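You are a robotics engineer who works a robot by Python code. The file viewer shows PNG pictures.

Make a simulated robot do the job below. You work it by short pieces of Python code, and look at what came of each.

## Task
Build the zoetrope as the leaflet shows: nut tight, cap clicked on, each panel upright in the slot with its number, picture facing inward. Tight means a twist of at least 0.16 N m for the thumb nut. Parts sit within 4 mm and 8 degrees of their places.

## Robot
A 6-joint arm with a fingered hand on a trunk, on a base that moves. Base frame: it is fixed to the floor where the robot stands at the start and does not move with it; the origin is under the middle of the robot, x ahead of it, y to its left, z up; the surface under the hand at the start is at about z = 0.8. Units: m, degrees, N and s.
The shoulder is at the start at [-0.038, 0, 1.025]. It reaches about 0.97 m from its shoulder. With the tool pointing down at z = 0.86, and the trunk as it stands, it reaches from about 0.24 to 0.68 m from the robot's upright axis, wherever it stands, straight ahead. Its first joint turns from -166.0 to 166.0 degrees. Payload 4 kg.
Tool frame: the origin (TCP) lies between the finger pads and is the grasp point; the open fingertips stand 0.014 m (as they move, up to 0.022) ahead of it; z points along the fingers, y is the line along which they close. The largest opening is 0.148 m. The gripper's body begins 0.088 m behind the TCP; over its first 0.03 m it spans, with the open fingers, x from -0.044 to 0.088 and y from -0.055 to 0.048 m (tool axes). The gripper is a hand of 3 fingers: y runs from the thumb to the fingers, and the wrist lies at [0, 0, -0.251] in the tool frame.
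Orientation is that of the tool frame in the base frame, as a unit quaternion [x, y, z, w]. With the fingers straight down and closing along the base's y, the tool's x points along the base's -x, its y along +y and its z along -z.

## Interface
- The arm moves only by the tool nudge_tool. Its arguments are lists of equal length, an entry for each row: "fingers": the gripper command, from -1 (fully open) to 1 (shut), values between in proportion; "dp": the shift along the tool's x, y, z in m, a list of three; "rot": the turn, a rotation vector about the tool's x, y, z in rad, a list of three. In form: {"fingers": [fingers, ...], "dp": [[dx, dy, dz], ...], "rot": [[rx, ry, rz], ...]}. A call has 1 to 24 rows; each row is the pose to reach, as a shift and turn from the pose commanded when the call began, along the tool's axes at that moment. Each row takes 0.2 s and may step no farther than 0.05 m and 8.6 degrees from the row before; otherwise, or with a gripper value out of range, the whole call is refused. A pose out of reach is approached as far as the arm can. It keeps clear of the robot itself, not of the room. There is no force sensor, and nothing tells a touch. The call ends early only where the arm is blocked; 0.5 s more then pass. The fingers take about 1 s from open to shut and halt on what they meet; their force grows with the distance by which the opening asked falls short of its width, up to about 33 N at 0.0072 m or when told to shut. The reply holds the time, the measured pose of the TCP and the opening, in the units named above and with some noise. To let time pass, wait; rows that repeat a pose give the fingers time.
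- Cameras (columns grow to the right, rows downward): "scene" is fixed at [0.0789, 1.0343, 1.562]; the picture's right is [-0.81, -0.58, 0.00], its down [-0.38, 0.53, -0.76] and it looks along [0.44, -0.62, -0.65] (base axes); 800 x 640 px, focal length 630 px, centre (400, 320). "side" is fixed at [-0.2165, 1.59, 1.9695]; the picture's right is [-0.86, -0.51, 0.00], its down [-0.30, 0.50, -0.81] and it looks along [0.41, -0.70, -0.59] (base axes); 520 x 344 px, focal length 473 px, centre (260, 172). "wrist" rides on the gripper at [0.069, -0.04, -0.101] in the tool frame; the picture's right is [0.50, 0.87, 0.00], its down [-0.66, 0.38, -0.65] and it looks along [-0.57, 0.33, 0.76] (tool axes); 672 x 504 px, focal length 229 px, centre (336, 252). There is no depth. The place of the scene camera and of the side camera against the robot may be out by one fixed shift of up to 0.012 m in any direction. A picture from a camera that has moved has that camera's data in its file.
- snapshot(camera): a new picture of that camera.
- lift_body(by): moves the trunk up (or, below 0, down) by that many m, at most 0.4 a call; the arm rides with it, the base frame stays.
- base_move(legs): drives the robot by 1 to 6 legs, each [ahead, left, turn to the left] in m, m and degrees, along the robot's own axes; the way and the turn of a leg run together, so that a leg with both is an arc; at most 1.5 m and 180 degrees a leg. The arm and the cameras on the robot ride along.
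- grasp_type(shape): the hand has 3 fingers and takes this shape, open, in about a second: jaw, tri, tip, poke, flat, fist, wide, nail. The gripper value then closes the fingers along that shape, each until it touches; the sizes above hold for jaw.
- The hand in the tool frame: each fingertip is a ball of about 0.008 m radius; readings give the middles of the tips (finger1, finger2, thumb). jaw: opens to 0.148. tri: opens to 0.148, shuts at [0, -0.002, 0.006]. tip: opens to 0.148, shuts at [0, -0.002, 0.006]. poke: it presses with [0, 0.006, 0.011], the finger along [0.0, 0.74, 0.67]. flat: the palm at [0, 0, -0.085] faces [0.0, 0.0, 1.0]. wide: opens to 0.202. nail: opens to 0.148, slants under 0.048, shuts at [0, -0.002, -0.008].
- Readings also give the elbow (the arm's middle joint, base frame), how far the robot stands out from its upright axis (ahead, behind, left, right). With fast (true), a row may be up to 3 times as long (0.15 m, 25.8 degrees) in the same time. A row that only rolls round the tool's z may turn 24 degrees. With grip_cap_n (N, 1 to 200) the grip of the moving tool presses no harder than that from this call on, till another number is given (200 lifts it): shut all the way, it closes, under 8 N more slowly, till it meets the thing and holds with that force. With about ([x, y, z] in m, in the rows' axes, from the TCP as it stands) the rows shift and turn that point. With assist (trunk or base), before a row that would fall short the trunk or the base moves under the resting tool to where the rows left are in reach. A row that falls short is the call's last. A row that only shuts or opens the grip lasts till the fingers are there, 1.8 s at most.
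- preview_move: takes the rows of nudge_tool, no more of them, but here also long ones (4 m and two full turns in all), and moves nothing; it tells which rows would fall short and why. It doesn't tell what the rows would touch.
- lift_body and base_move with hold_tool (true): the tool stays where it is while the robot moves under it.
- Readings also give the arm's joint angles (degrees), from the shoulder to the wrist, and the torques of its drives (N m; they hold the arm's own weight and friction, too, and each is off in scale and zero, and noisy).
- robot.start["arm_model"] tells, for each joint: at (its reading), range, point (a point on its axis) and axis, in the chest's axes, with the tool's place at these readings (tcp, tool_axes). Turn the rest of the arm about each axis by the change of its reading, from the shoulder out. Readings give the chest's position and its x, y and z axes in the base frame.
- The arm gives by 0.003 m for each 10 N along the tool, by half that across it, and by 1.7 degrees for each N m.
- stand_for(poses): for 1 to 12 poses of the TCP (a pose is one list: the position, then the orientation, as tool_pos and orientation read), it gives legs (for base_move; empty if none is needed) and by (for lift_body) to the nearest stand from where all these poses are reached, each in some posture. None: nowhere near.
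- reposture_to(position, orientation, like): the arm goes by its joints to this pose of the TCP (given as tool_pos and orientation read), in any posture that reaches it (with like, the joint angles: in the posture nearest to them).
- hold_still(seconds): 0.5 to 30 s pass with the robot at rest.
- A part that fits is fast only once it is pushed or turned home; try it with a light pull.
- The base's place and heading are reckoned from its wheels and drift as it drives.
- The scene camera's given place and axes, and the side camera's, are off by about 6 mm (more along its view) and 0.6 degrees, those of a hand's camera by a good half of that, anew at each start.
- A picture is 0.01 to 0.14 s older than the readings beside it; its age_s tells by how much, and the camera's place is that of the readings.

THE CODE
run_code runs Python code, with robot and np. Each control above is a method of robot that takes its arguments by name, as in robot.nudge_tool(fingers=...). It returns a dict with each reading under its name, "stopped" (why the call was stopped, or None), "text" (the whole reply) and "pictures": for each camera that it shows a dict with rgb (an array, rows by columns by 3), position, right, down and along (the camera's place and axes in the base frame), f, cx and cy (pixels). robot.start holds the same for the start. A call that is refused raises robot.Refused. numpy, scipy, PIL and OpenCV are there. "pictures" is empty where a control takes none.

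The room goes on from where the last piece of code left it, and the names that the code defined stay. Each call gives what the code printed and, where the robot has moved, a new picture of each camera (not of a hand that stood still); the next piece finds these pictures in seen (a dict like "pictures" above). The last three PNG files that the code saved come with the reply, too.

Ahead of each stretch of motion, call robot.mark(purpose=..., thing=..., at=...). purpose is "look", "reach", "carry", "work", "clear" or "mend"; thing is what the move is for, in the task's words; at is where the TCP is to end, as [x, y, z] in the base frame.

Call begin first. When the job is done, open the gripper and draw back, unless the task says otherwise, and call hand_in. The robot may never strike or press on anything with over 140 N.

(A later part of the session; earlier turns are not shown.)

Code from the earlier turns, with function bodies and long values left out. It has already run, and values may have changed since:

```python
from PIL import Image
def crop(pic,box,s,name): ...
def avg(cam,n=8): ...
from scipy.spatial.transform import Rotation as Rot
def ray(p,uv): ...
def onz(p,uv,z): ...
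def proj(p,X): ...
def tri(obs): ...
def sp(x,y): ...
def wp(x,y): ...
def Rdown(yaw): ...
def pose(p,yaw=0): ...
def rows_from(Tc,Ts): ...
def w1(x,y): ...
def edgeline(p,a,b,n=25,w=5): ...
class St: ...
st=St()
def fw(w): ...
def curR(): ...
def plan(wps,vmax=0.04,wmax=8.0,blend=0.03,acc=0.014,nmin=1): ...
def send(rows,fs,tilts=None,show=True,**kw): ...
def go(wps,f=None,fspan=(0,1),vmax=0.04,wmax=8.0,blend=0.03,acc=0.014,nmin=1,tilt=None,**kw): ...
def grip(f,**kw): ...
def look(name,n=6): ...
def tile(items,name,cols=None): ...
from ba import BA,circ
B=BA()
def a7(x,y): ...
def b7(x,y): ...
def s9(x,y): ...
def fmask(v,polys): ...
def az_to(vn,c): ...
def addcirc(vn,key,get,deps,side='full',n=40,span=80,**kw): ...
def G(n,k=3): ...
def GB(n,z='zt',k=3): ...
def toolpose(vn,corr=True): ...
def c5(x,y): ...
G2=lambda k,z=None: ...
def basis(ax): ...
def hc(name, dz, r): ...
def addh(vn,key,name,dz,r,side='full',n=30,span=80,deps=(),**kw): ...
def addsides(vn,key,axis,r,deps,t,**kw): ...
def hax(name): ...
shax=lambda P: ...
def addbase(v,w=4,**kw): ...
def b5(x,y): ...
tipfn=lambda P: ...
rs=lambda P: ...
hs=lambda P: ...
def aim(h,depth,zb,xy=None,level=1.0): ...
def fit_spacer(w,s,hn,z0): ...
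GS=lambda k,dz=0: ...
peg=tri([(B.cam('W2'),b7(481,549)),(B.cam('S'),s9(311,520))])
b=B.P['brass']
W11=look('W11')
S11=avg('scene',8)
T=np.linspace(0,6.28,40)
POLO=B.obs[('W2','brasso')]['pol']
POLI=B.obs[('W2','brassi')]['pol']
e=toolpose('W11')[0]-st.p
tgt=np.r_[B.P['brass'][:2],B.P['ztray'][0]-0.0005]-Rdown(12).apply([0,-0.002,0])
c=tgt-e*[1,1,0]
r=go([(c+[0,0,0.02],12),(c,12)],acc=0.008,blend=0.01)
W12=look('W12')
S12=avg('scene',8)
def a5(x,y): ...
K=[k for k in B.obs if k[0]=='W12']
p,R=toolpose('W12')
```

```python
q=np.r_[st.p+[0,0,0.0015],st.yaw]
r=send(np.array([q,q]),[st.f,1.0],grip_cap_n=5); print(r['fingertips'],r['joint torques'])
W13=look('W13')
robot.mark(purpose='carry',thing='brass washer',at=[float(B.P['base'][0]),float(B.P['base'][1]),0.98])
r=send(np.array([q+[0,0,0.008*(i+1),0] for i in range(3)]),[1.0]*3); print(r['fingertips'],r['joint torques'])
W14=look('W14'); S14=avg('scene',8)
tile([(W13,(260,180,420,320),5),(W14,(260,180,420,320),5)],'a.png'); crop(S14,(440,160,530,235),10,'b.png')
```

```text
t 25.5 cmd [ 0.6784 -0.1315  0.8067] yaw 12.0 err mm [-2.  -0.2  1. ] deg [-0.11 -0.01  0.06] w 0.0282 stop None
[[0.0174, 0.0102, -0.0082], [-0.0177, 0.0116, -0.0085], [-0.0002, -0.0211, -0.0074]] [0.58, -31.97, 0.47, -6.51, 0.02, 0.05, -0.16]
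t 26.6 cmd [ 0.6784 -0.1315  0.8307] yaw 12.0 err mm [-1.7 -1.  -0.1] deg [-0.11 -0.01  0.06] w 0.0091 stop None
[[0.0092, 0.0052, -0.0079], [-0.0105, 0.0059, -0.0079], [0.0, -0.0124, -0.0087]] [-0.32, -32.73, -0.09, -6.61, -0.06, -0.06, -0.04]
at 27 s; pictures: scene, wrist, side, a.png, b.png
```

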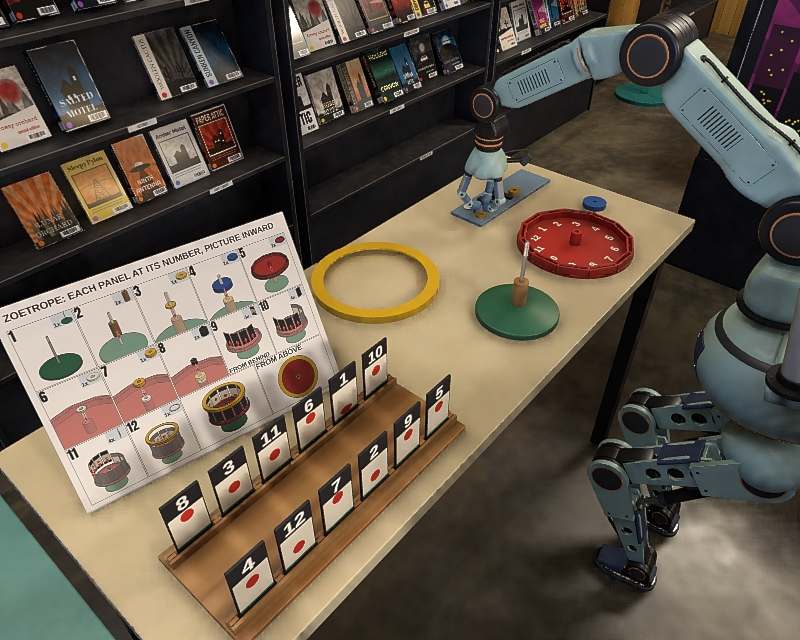

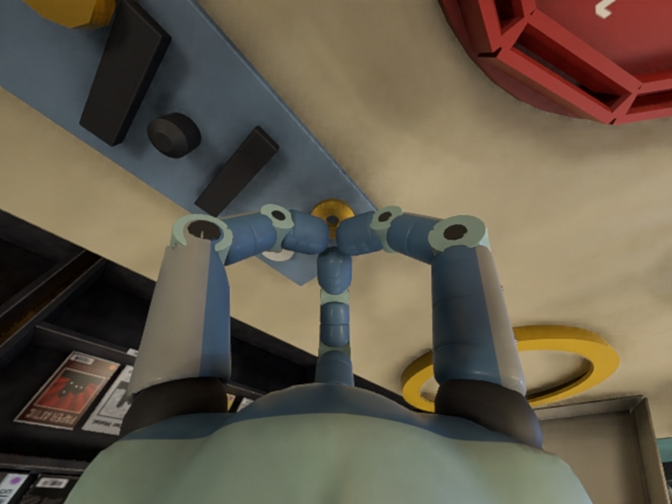

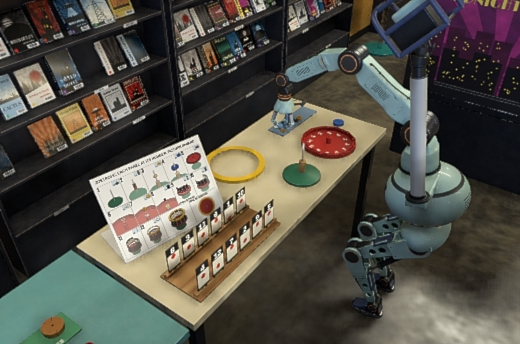

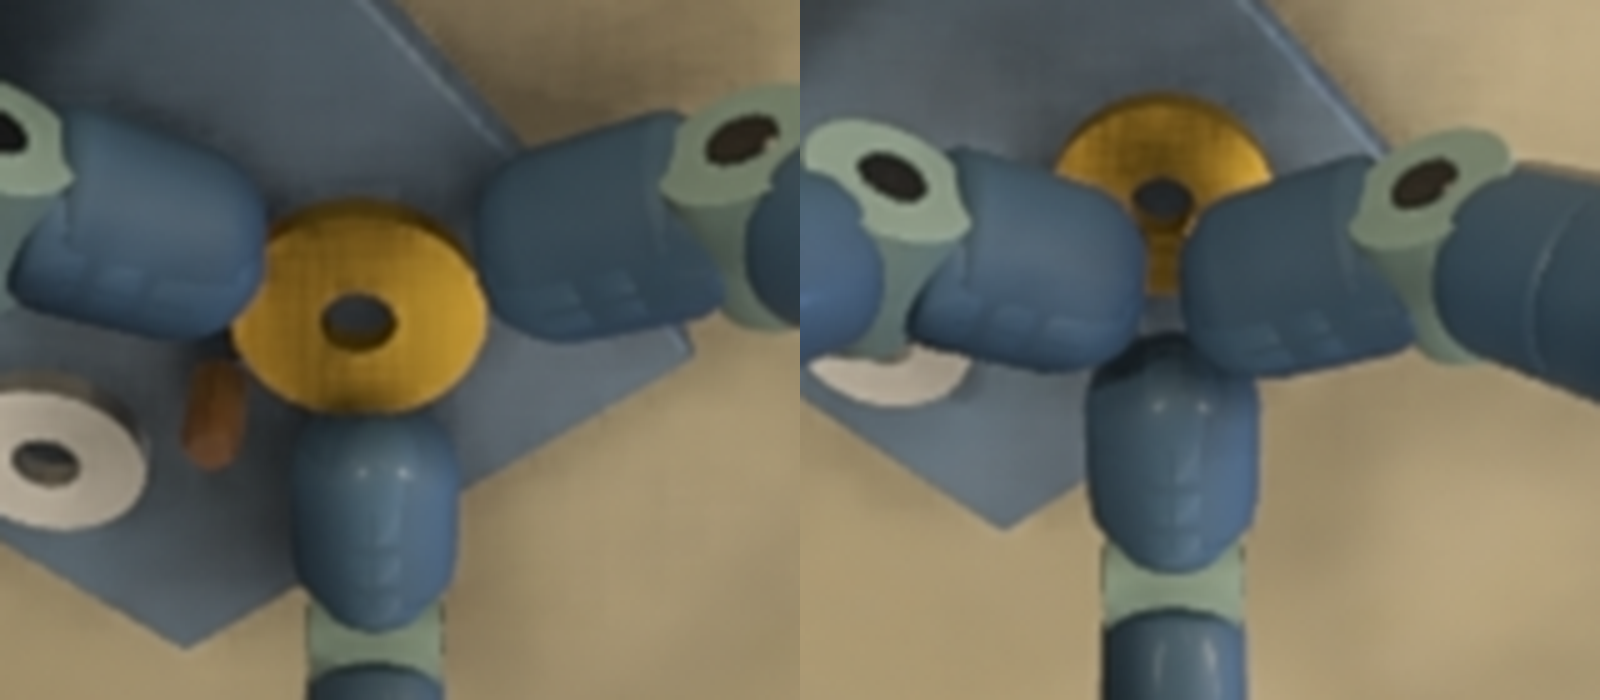

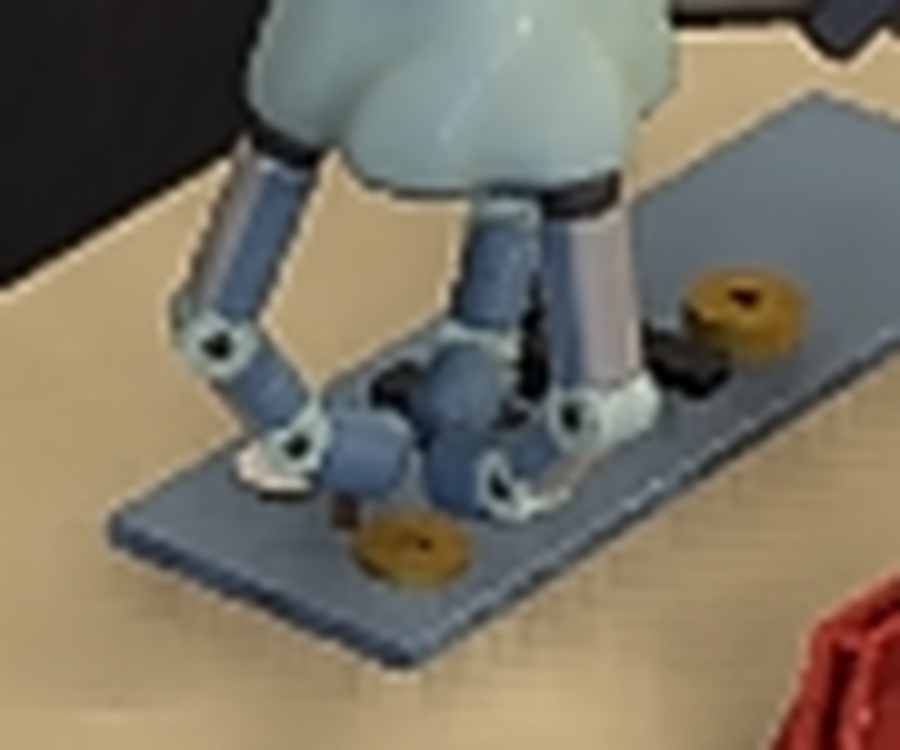

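```python
def c38(x,y): return (250+x/3.8,y/3.8)
def a6(x,y): return (90+x/6,60+y/6)
print(tri([(B.cam('W2'),c38(929,283)),(B.cam('W12'),a6(895,478)),(B.cam('W11'),c5(366,120))]))
print(tri([(B.cam('W2'),c38(1005,252)),(B.cam('W12'),a6(1057,628)),(B.cam('W11'),c5(450,218))]))
zb=0.811
bars={}
bars[2]=[onz(B.cam('W2'),c38(*u),zb) for u in [(929,283),(1005,252),(990,545),(930,566)]]
bars[1]=[onz(B.cam('W2'),c38(*u),zb) for u in [(653,410),(712,385),(744,638),(694,658)]]
print(bars)
p,R=toolpose('W12')
# knuckle hubs as seen from the wrist camera, in the tool frame (they lie 0.011 beside the finger's plane)
c=B.cam('W12')
def in_plane(c,uv,p,R,n_t,d):
    n=R.apply(n_t); dd=ray(c,uv); t=(d-(c['position']-p)@n)/(dd@n); return R.inv().apply(c['position']+t*dd-p)
for d in (0.009,0.011):
    print('thumb knuckle',in_plane(c,a6(927,843),p,R,[1,0,0],d),'finger1',in_plane(c,a5(1113,310),p,R,[0.5,-0.866,0],d))
kn=in_plane(c,a6(927,843),p,R,[1,0,0],0.01)*[0,1,1]; print('knuckle in base',p+R.apply(kn))
B.view('W13',W13,'mw'); B.view('W14',W14,'mw'); print(toolpose('W13',False)[0],toolpose('W14',False)[0])
Image.fromarray(B.draw('W13',(200,140,480,330),5,[circ(*G('brass')(B.P),T),circ(*G('white')(B.P),T)])).save('a.png')
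Image.fromarray(B.draw('W14',(200,140,480,330),5,[circ(*G('brass')(B.P),T),circ(*G('white')(B.P),T)])).save('b.png')
D14=avg('side',10); tile([(S12,(445,165,520,230),10),(S11,(445,150,520,215),10)],'c.png')
```

```text
(array([ 0.6624, -0.194 ,  0.8123]), [array([ 0.2, -0.1]), array([ 0.9, -0.2]), array([-0.8,  0. ])])
(array([ 0.6641, -0.1812,  0.813 ]), [array([-0.2, -0.3]), array([-0.2,  0.6]), array([-0. ,  0.1])])
{2: [array([ 0.6628, -0.1935,  0.811 ]), array([ 0.665, -0.18 ,  0.811]), array([ 0.7238, -0.1863,  0.811 ]), array([ 0.7219, -0.1992,  0.811 ])], 1: [array([ 0.6566, -0.2477,  0.811 ]), array([ 0.6584, -0.2355,  0.811 ]), array([ 0.7172, -0.242 ,  0.811 ]), array([ 0.716 , -0.2544,  0.811 ])]}
thumb knuckle [ 0.009  -0.0486 -0.0121] finger1 [ 0.0472  0.0169 -0.0142]
thumb knuckle [ 0.011  -0.0483 -0.015 ] finger1 [ 0.048   0.015  -0.0172]
knuckle in base [ 0.6888 -0.1782  0.8219]
[ 0.6773 -0.1314  0.8062] [ 0.6764 -0.1328  0.8309]
at 27 s; pictures: a.png, b.png, c.png
```

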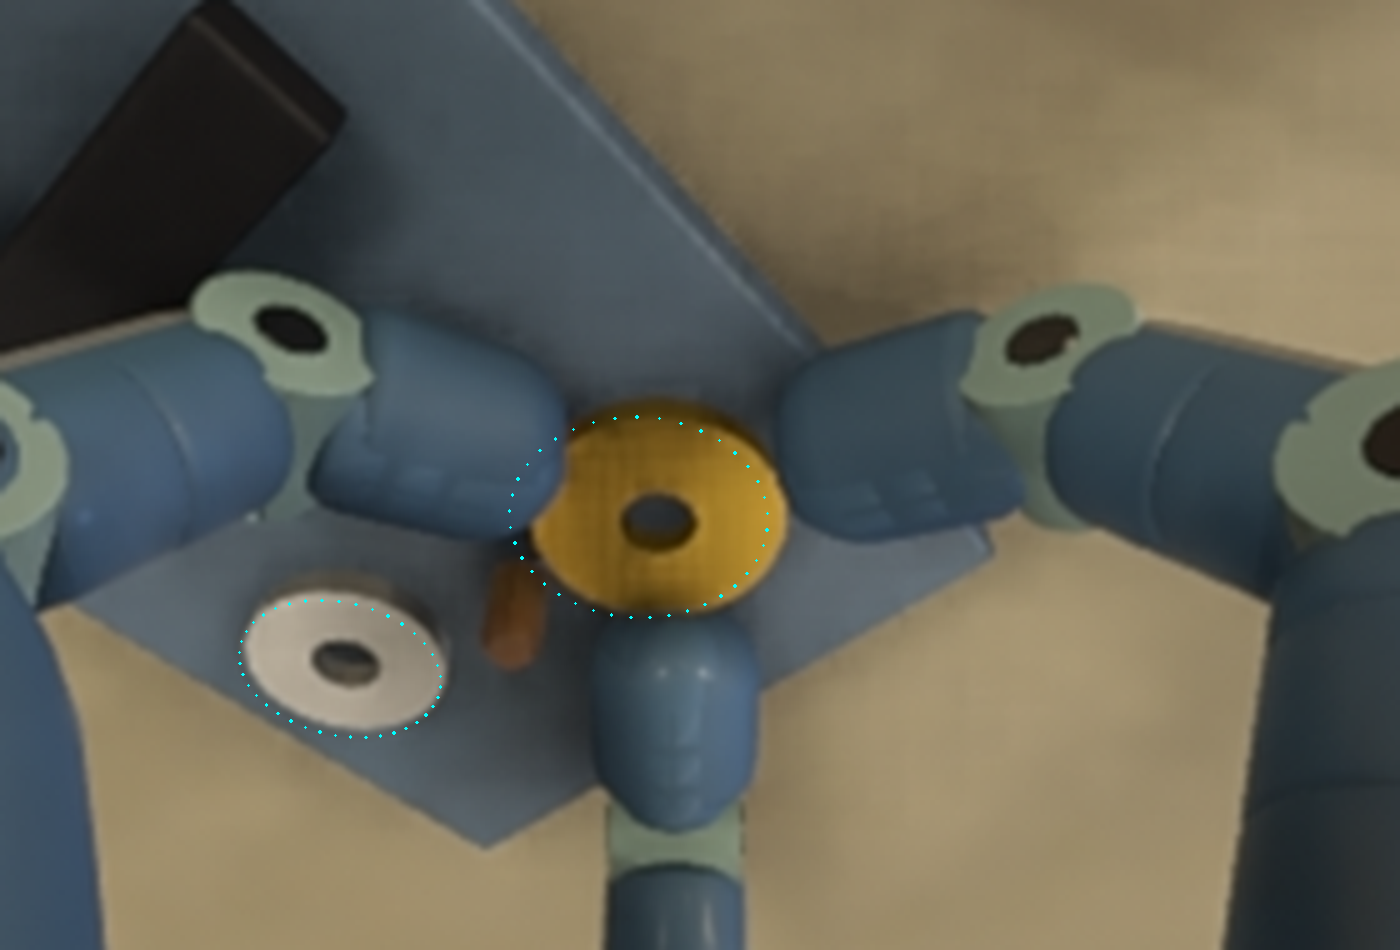

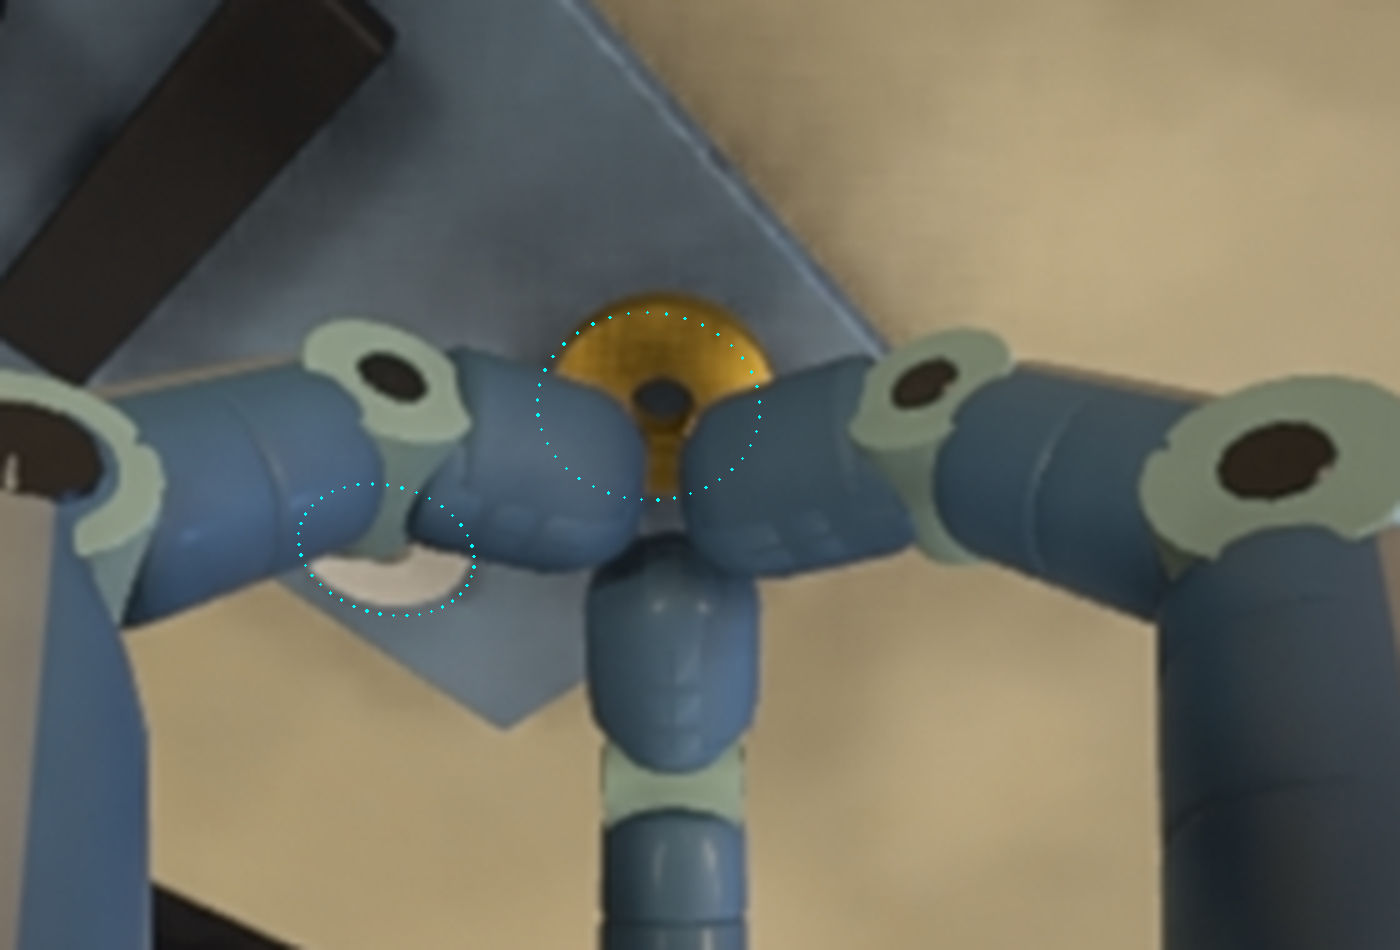

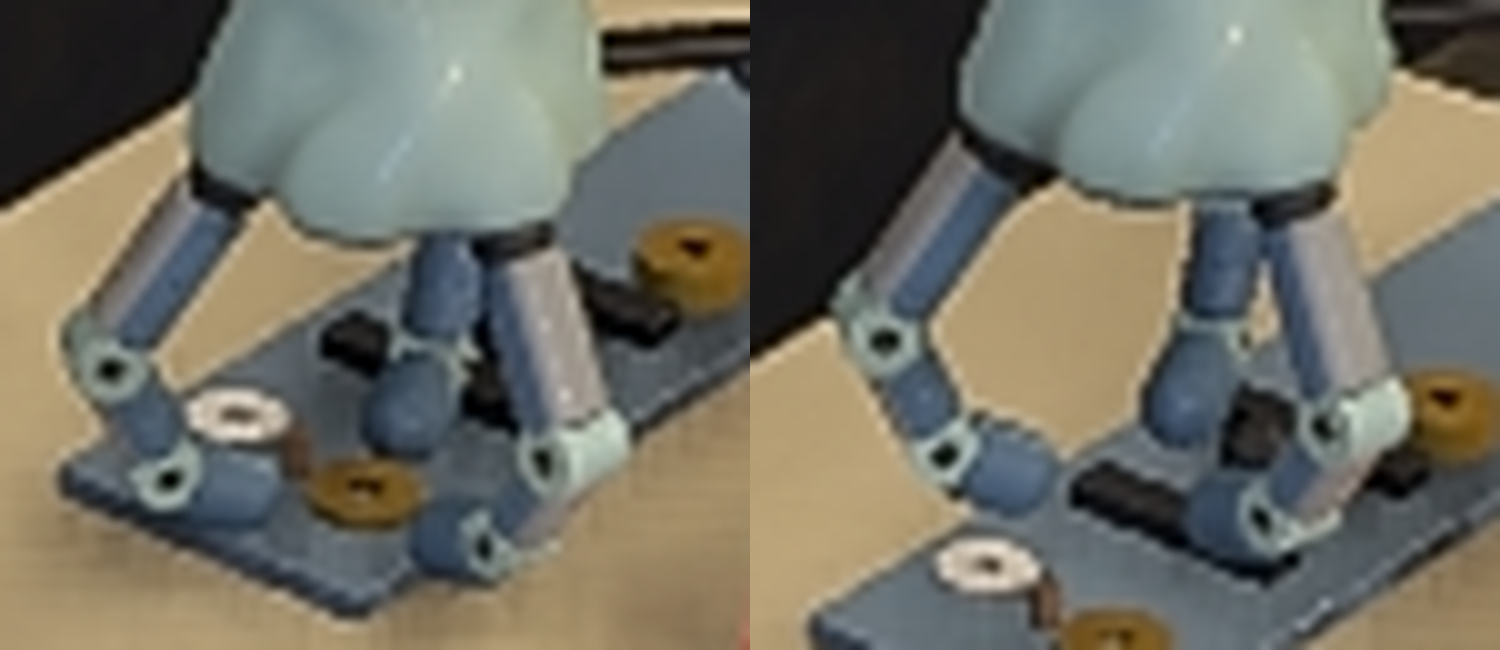

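```python
B.view('W13',W13,'mw',noise=(0.002,0.003))
B.point('W13','white',a5(345,663),0.5)
B.point('W13','tc1',a5(486,848),0.7,fn=lambda P:np.array([[P['tc1'][0],P['tc1'][1],P['ztray'][0]]]),deps=['tc1','ztray'])
B.solve(['n_W13'],[k for k in B.obs if k[0]=='W13'])
addcirc('W13','whiteo',G('white'),['white'],'full',w=2,pol=POLO); addcirc('W13','whitei',G('white',4),['white'],'full',n=16,w=2,pol=POLI)
addcirc('W13','ring_in',G('ring',4),['ring'],'near',w=3,keep=lambda uv:((uv[:,0]>550)))
addcirc('W13','ring_of',G('ring',3),['ring'],'far',w=3,keep=lambda uv:((uv[:,0]>550)))
B.run(['n_W13'],[k for k in B.obs if k[0]=='W13']); print(B.P['n_W13'],toolpose('W13')[0])
b2=onz(B.cam('W13'),a5(659,522),B.P['brass'][2]); print(b2,onz(B.cam('W14'),a5(662,402),B.P['brass'][2]))
yaw=37
tgt=np.r_[b2[:2],0.8048]-Rdown(yaw).apply([0,-0.001,0])
robot.mark(purpose='mend',thing='brass washer',at=list(map(float,tgt)))
c=tgt+[0.0007,0.0005,0]
r=go([(c+[0,0,0.018],yaw),(c,yaw)],f=fw(0.038),fspan=(0,0.4),acc=0.01,blend=0.005,nmin=8); print(r['fingertips'],r['joint torques'])
W15=look('W15'); B.view('W15',W15,'mw'); S15=avg('scene',8)
print(toolpose('W15',False)[0]-st.p)
Image.fromarray(B.draw('W15',(200,140,480,330),5,[circ(*b2,0.0141,T),circ(*G('white')(B.P),T)])).save('a.png'); crop(S15,(440,160,530,235),10,'b.png')
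```

```text
[ 0.0007 -0.      0.001  -0.002  -0.0005 -0.0006] [ 0.678  -0.1314  0.8072]
[ 0.6784 -0.132   0.8099] [ 0.6766 -0.1336  0.8099]
t 28.6 cmd [ 0.6785 -0.1307  0.8048] yaw 37.0 err mm [-0.8 -1.4  2.7] deg [-0.07 -0.14 -0.17] w 0.0364 stop None
[[0.0245, 0.0128, -0.0084], [-0.0226, 0.0134, -0.0086], [0.0, -0.027, -0.0084]] [-0.48, -29.88, -0.11, -4.75, -0.09, 0.07, 0.01]
[ 0.0007 -0.      0.0037]
at 29 s; pictures: scene, wrist, side, a.png, b.png
```

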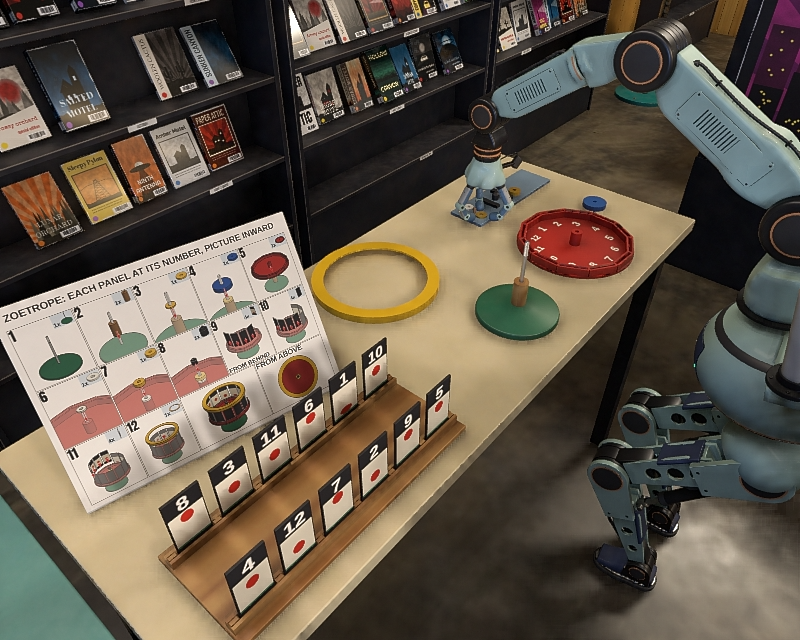

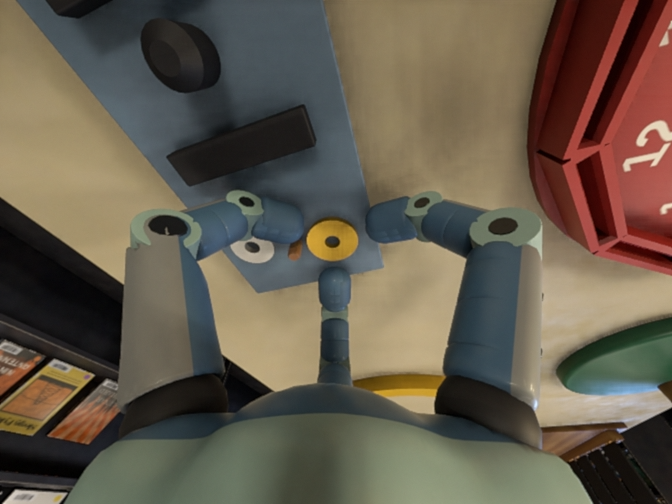

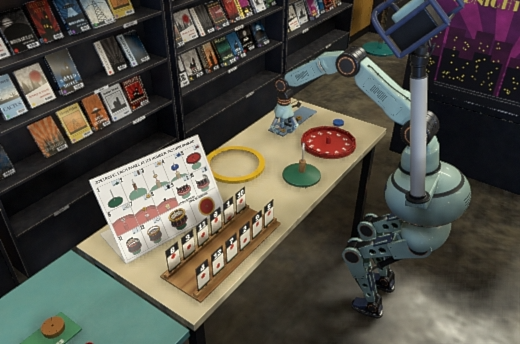

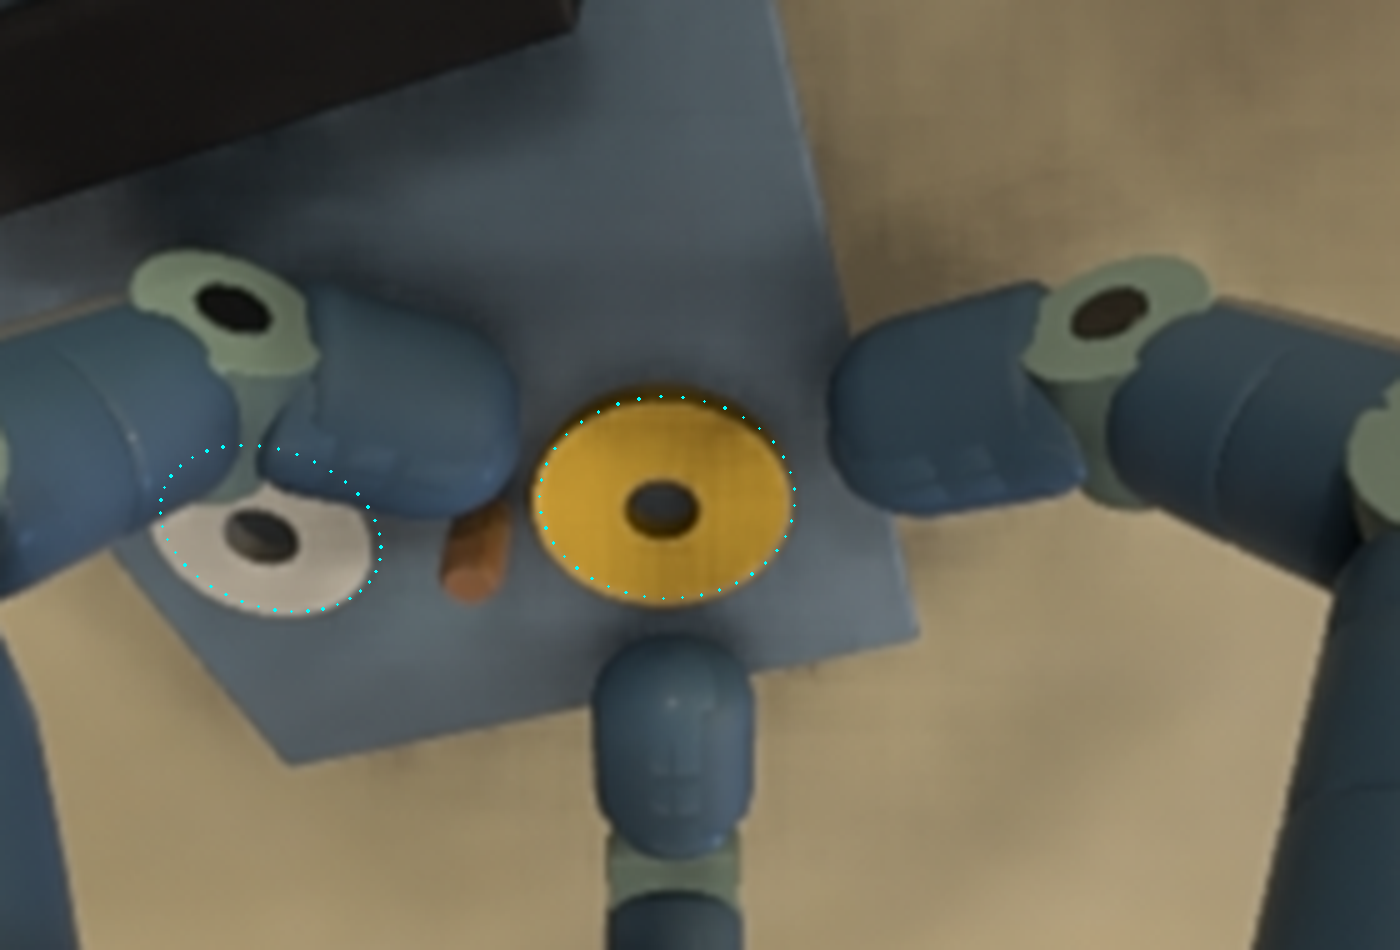

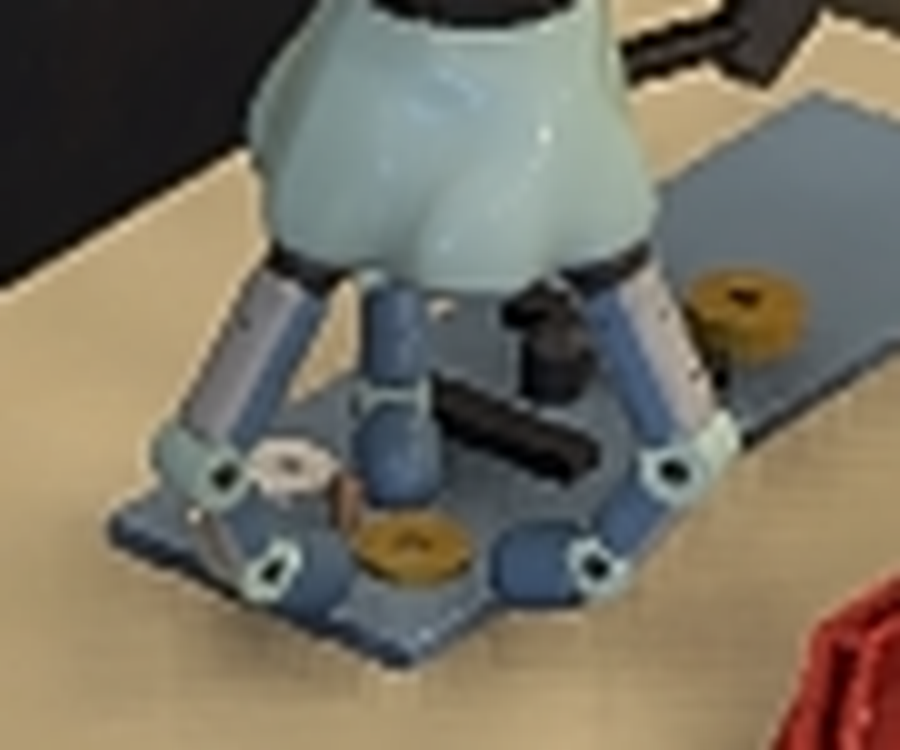

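```python
r=grip(1.0,grip_cap_n=5); print(r['fingertips'],r['joint torques'])
W16=look('W16'); S16=avg('scene',8)
tile([(W13,(260,180,420,320),5),(W16,(260,180,420,320),5)],'a.png'); crop(S16,(440,160,530,235),10,'b.png')
```

```text
t 29.3 cmd [ 0.6785 -0.1307  0.8048] yaw 37.0 err mm [-0.6 -1.5  2.3] deg [-0.07 -0.14 -0.17] w 0.0275 stop None
[[0.0183, 0.0116, -0.0089], [-0.018, 0.01, -0.0085], [-0.0001, -0.0197, -0.0085]] [-0.07, -30.01, 0.07, -4.9, 0.01, 0.17, -0.06]
at 29 s; pictures: scene, wrist, side, a.png, b.png
```

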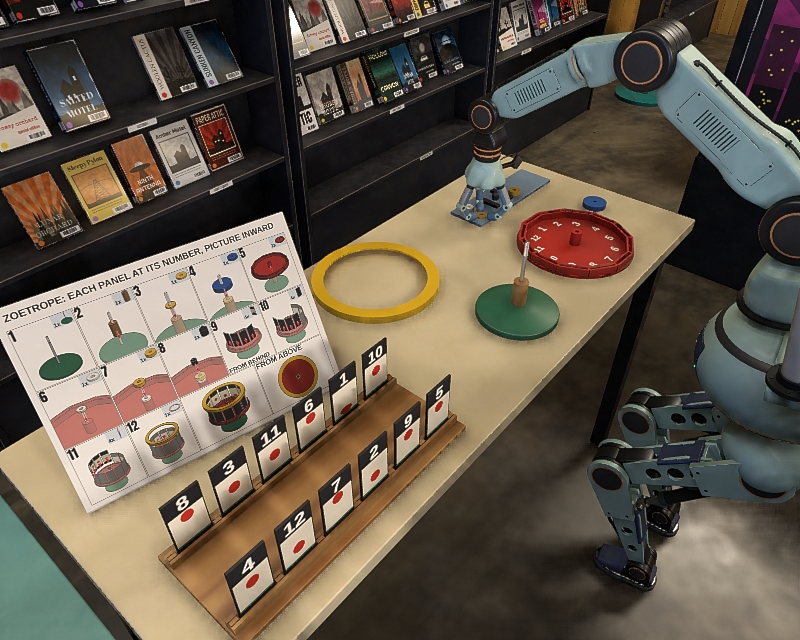

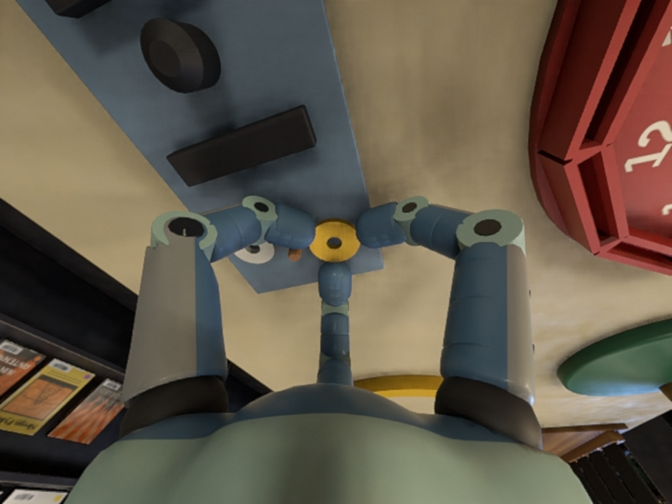

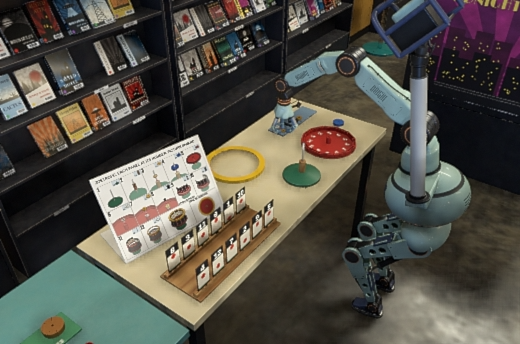

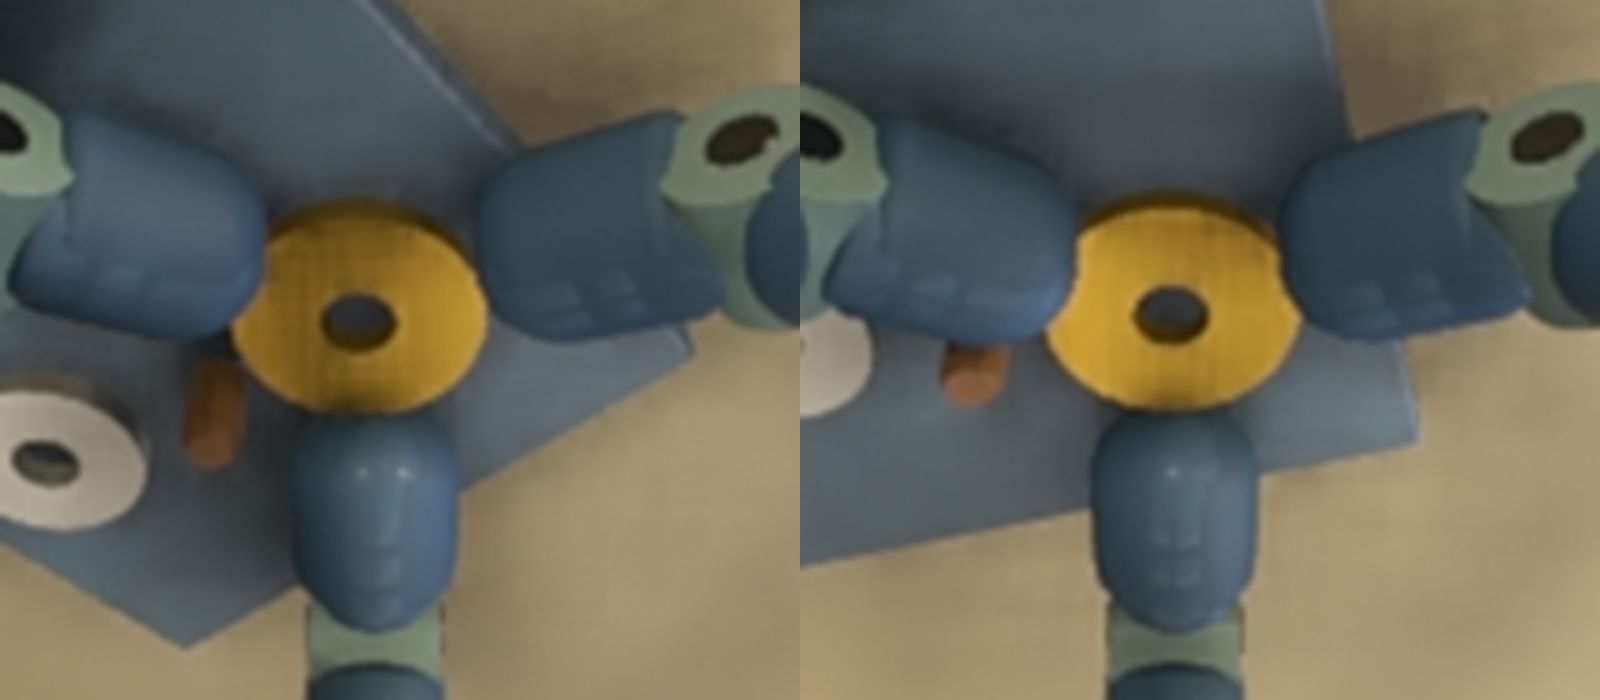

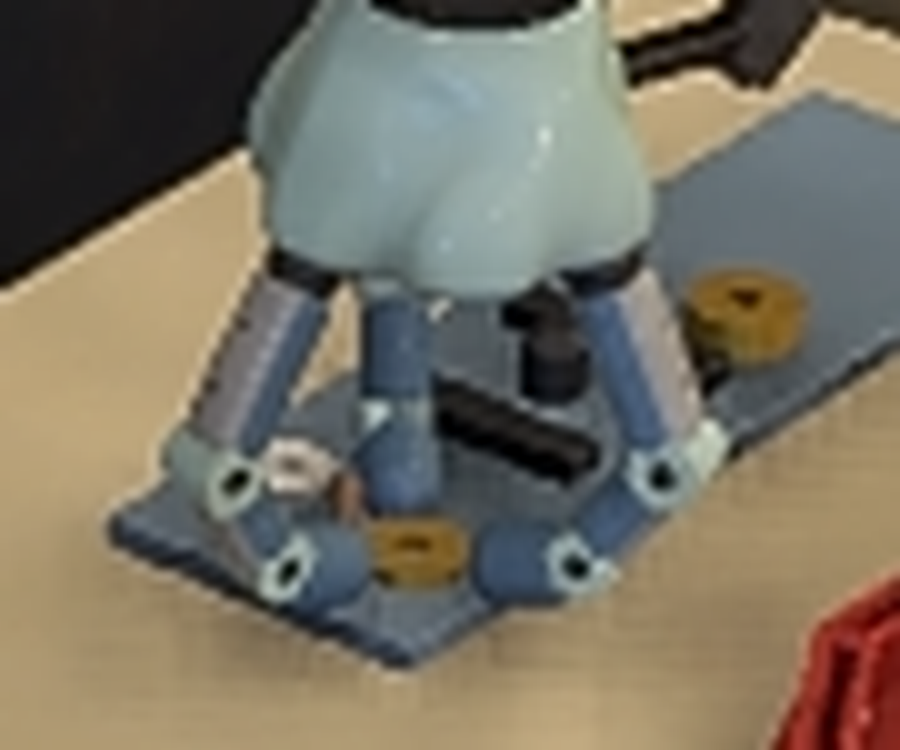

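```python
q=np.r_[st.p,st.yaw]
robot.mark(purpose='carry',thing='brass washer',at=[float(B.P['base'][0]),float(B.P['base'][1]),0.98])
r=send(np.array([q+[0,0,d,0] for d in (0.002,0.006,0.014,0.022)]),[1.0]*4); print(r['fingertips'],r['joint torques'])
W17=look('W17'); S17=avg('scene',8)
tile([(W16,(260,180,420,320),5),(W17,(260,180,420,320),5)],'a.png'); crop(S17,(440,160,530,235),10,'b.png')
```

```text
t 30.6 cmd [ 0.6785 -0.1307  0.8268] yaw 37.0 err mm [-0.4 -0.9 -0.3] deg [-0.11 -0.04 -0.17] w 0.0214 stop None
[[0.0163, 0.0093, -0.0077], [-0.0155, 0.0086, -0.0078], [-0.0001, -0.0185, -0.0083]] [0.27, -33.11, 0.07, -6.81, -0.01, 0.13, 0.02]
at 31 s; pictures: scene, wrist, side, a.png, b.png
```

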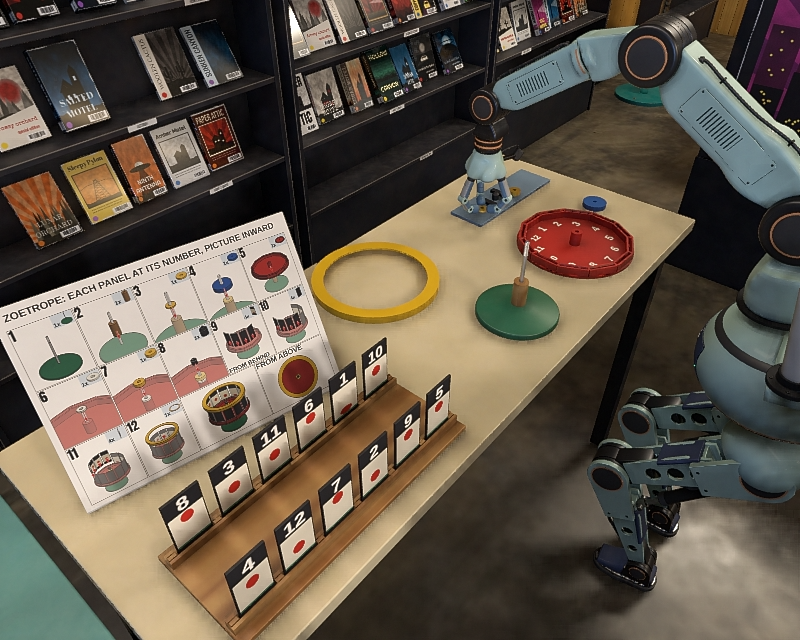

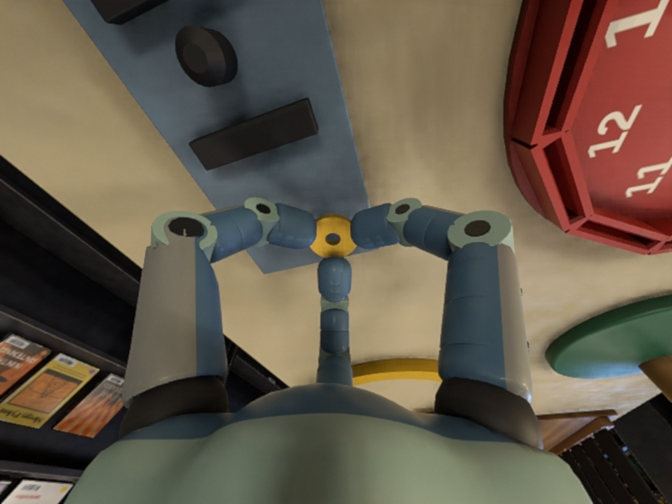

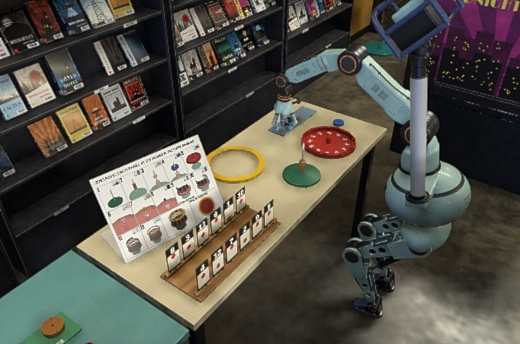

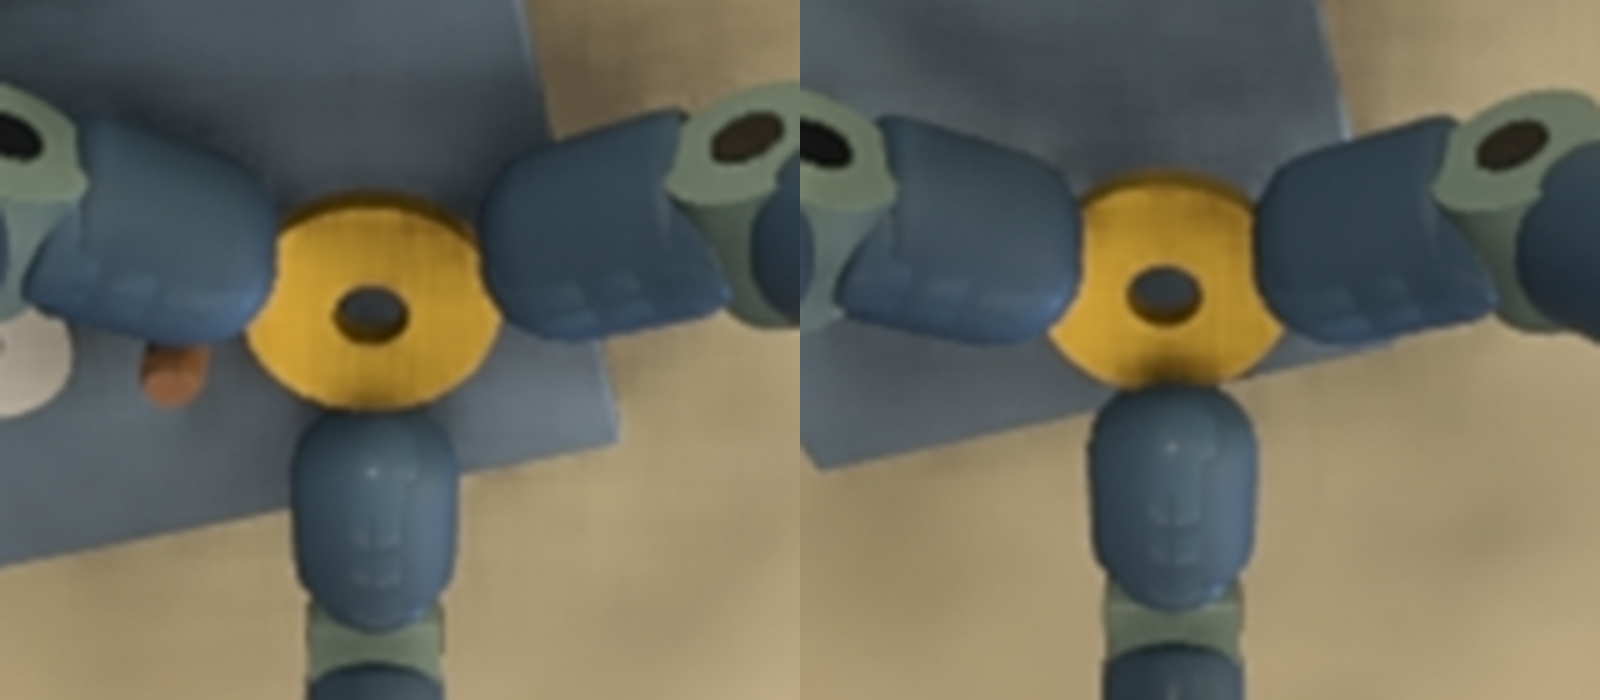

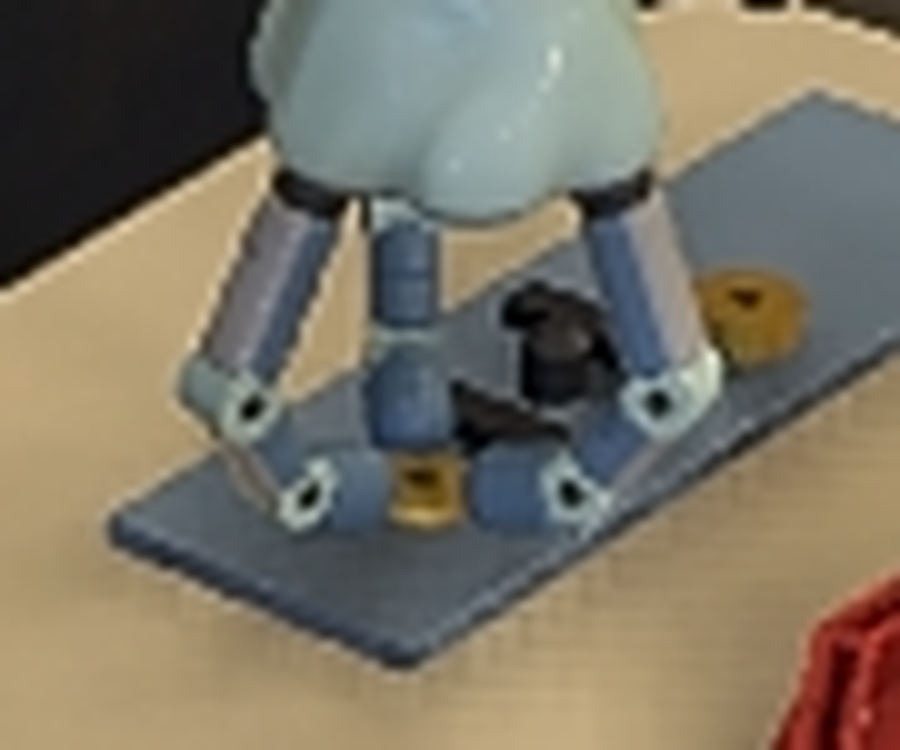

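```python
B.view('W17',W17,'mw')
def fit_disc(w,hn,part,init,arcs=(('near',35),('far',60)),sig=(0.01,0.01,0.003,0.06,0.06),pol=True,wd=3,s=None):
    B.add(hn,init,list(sig))
    ro=lambda P:P[part][3]; ri=lambda P:P[part][4]
    addh(w,'hi',hn,0,ri,n=24,deps=[part],w=wd,pol=POLI if pol else None)
    for side,sp_ in arcs: addh(w,'ho'+side,hn,0,ro,side,span=sp_,n=20,deps=[part],w=wd,pol=POLO if pol else None)
def held_init(w,uv,dz):
    p,R=toolpose(w); return np.r_[onz(B.cam(w),uv,p[2]+dz),0,0]
fit_disc('W17','h17','brass',held_init('W17',(260+365/5,180+295/5),0.002))
K=[k for k in B.obs if k[0]=='W17']; B.run(['h17'],K); B.report(['h17'],K)
p,R=toolpose('W17'); print('in tool',R.inv().apply(B.P['h17'][:3]-p))
Image.fromarray(B.draw('W17',(290,195,380,280),10)).save('a.png')
for k in K: del B.obs[k]
d=B.P['h17'][2]-p[2]-0.0042
bx,by=B.P['base'][:2]; zh=B.P['ztip'][0]+0.009-d
r=go([(st.p+[0,0,0.06],37),((bx+0.04,by-0.05,zh+0.025),5),((bx+0.001,by,zh+0.012),0),((bx+0.001,by,zh),0)],blend=[0.04,0.04,0.01],vmax=0.035,acc=0.01); print(r['fingertips'])
W18=look('W18'); B.view('W18',W18,'mw'); S18=avg('scene',10); B.view('S18',S18,'ms',noise=None)
tile([(W17,(260,140,420,320),5),(W18,(260,140,420,320),5)],'b.png'); crop(S18,(490,200,570,320),9,'c.png')
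```

```text
h17 [ 675.77 -134.28  828.1    -0.87    1.34] +- [ 0.38  0.83  1.17 14.68 21.01]
W17/hi:24|0.07  W17/honear:20|0.10  W17/hofar:17|0.16
in tool [ 0.0027 -0.0016 -0.0021]
t 34.3 cmd [0.445  0.1362 0.9738] yaw 0.0 err mm [-0.6  1.3  0.7] deg [-0.11  0.    0.34] w 0.0207 stop None
[[0.0163, 0.0093, -0.0077], [-0.0152, 0.0079, -0.0083], [0.0, -0.0199, -0.008]]
at 34 s; pictures: scene, wrist, side, a.png, b.png, c.png
```

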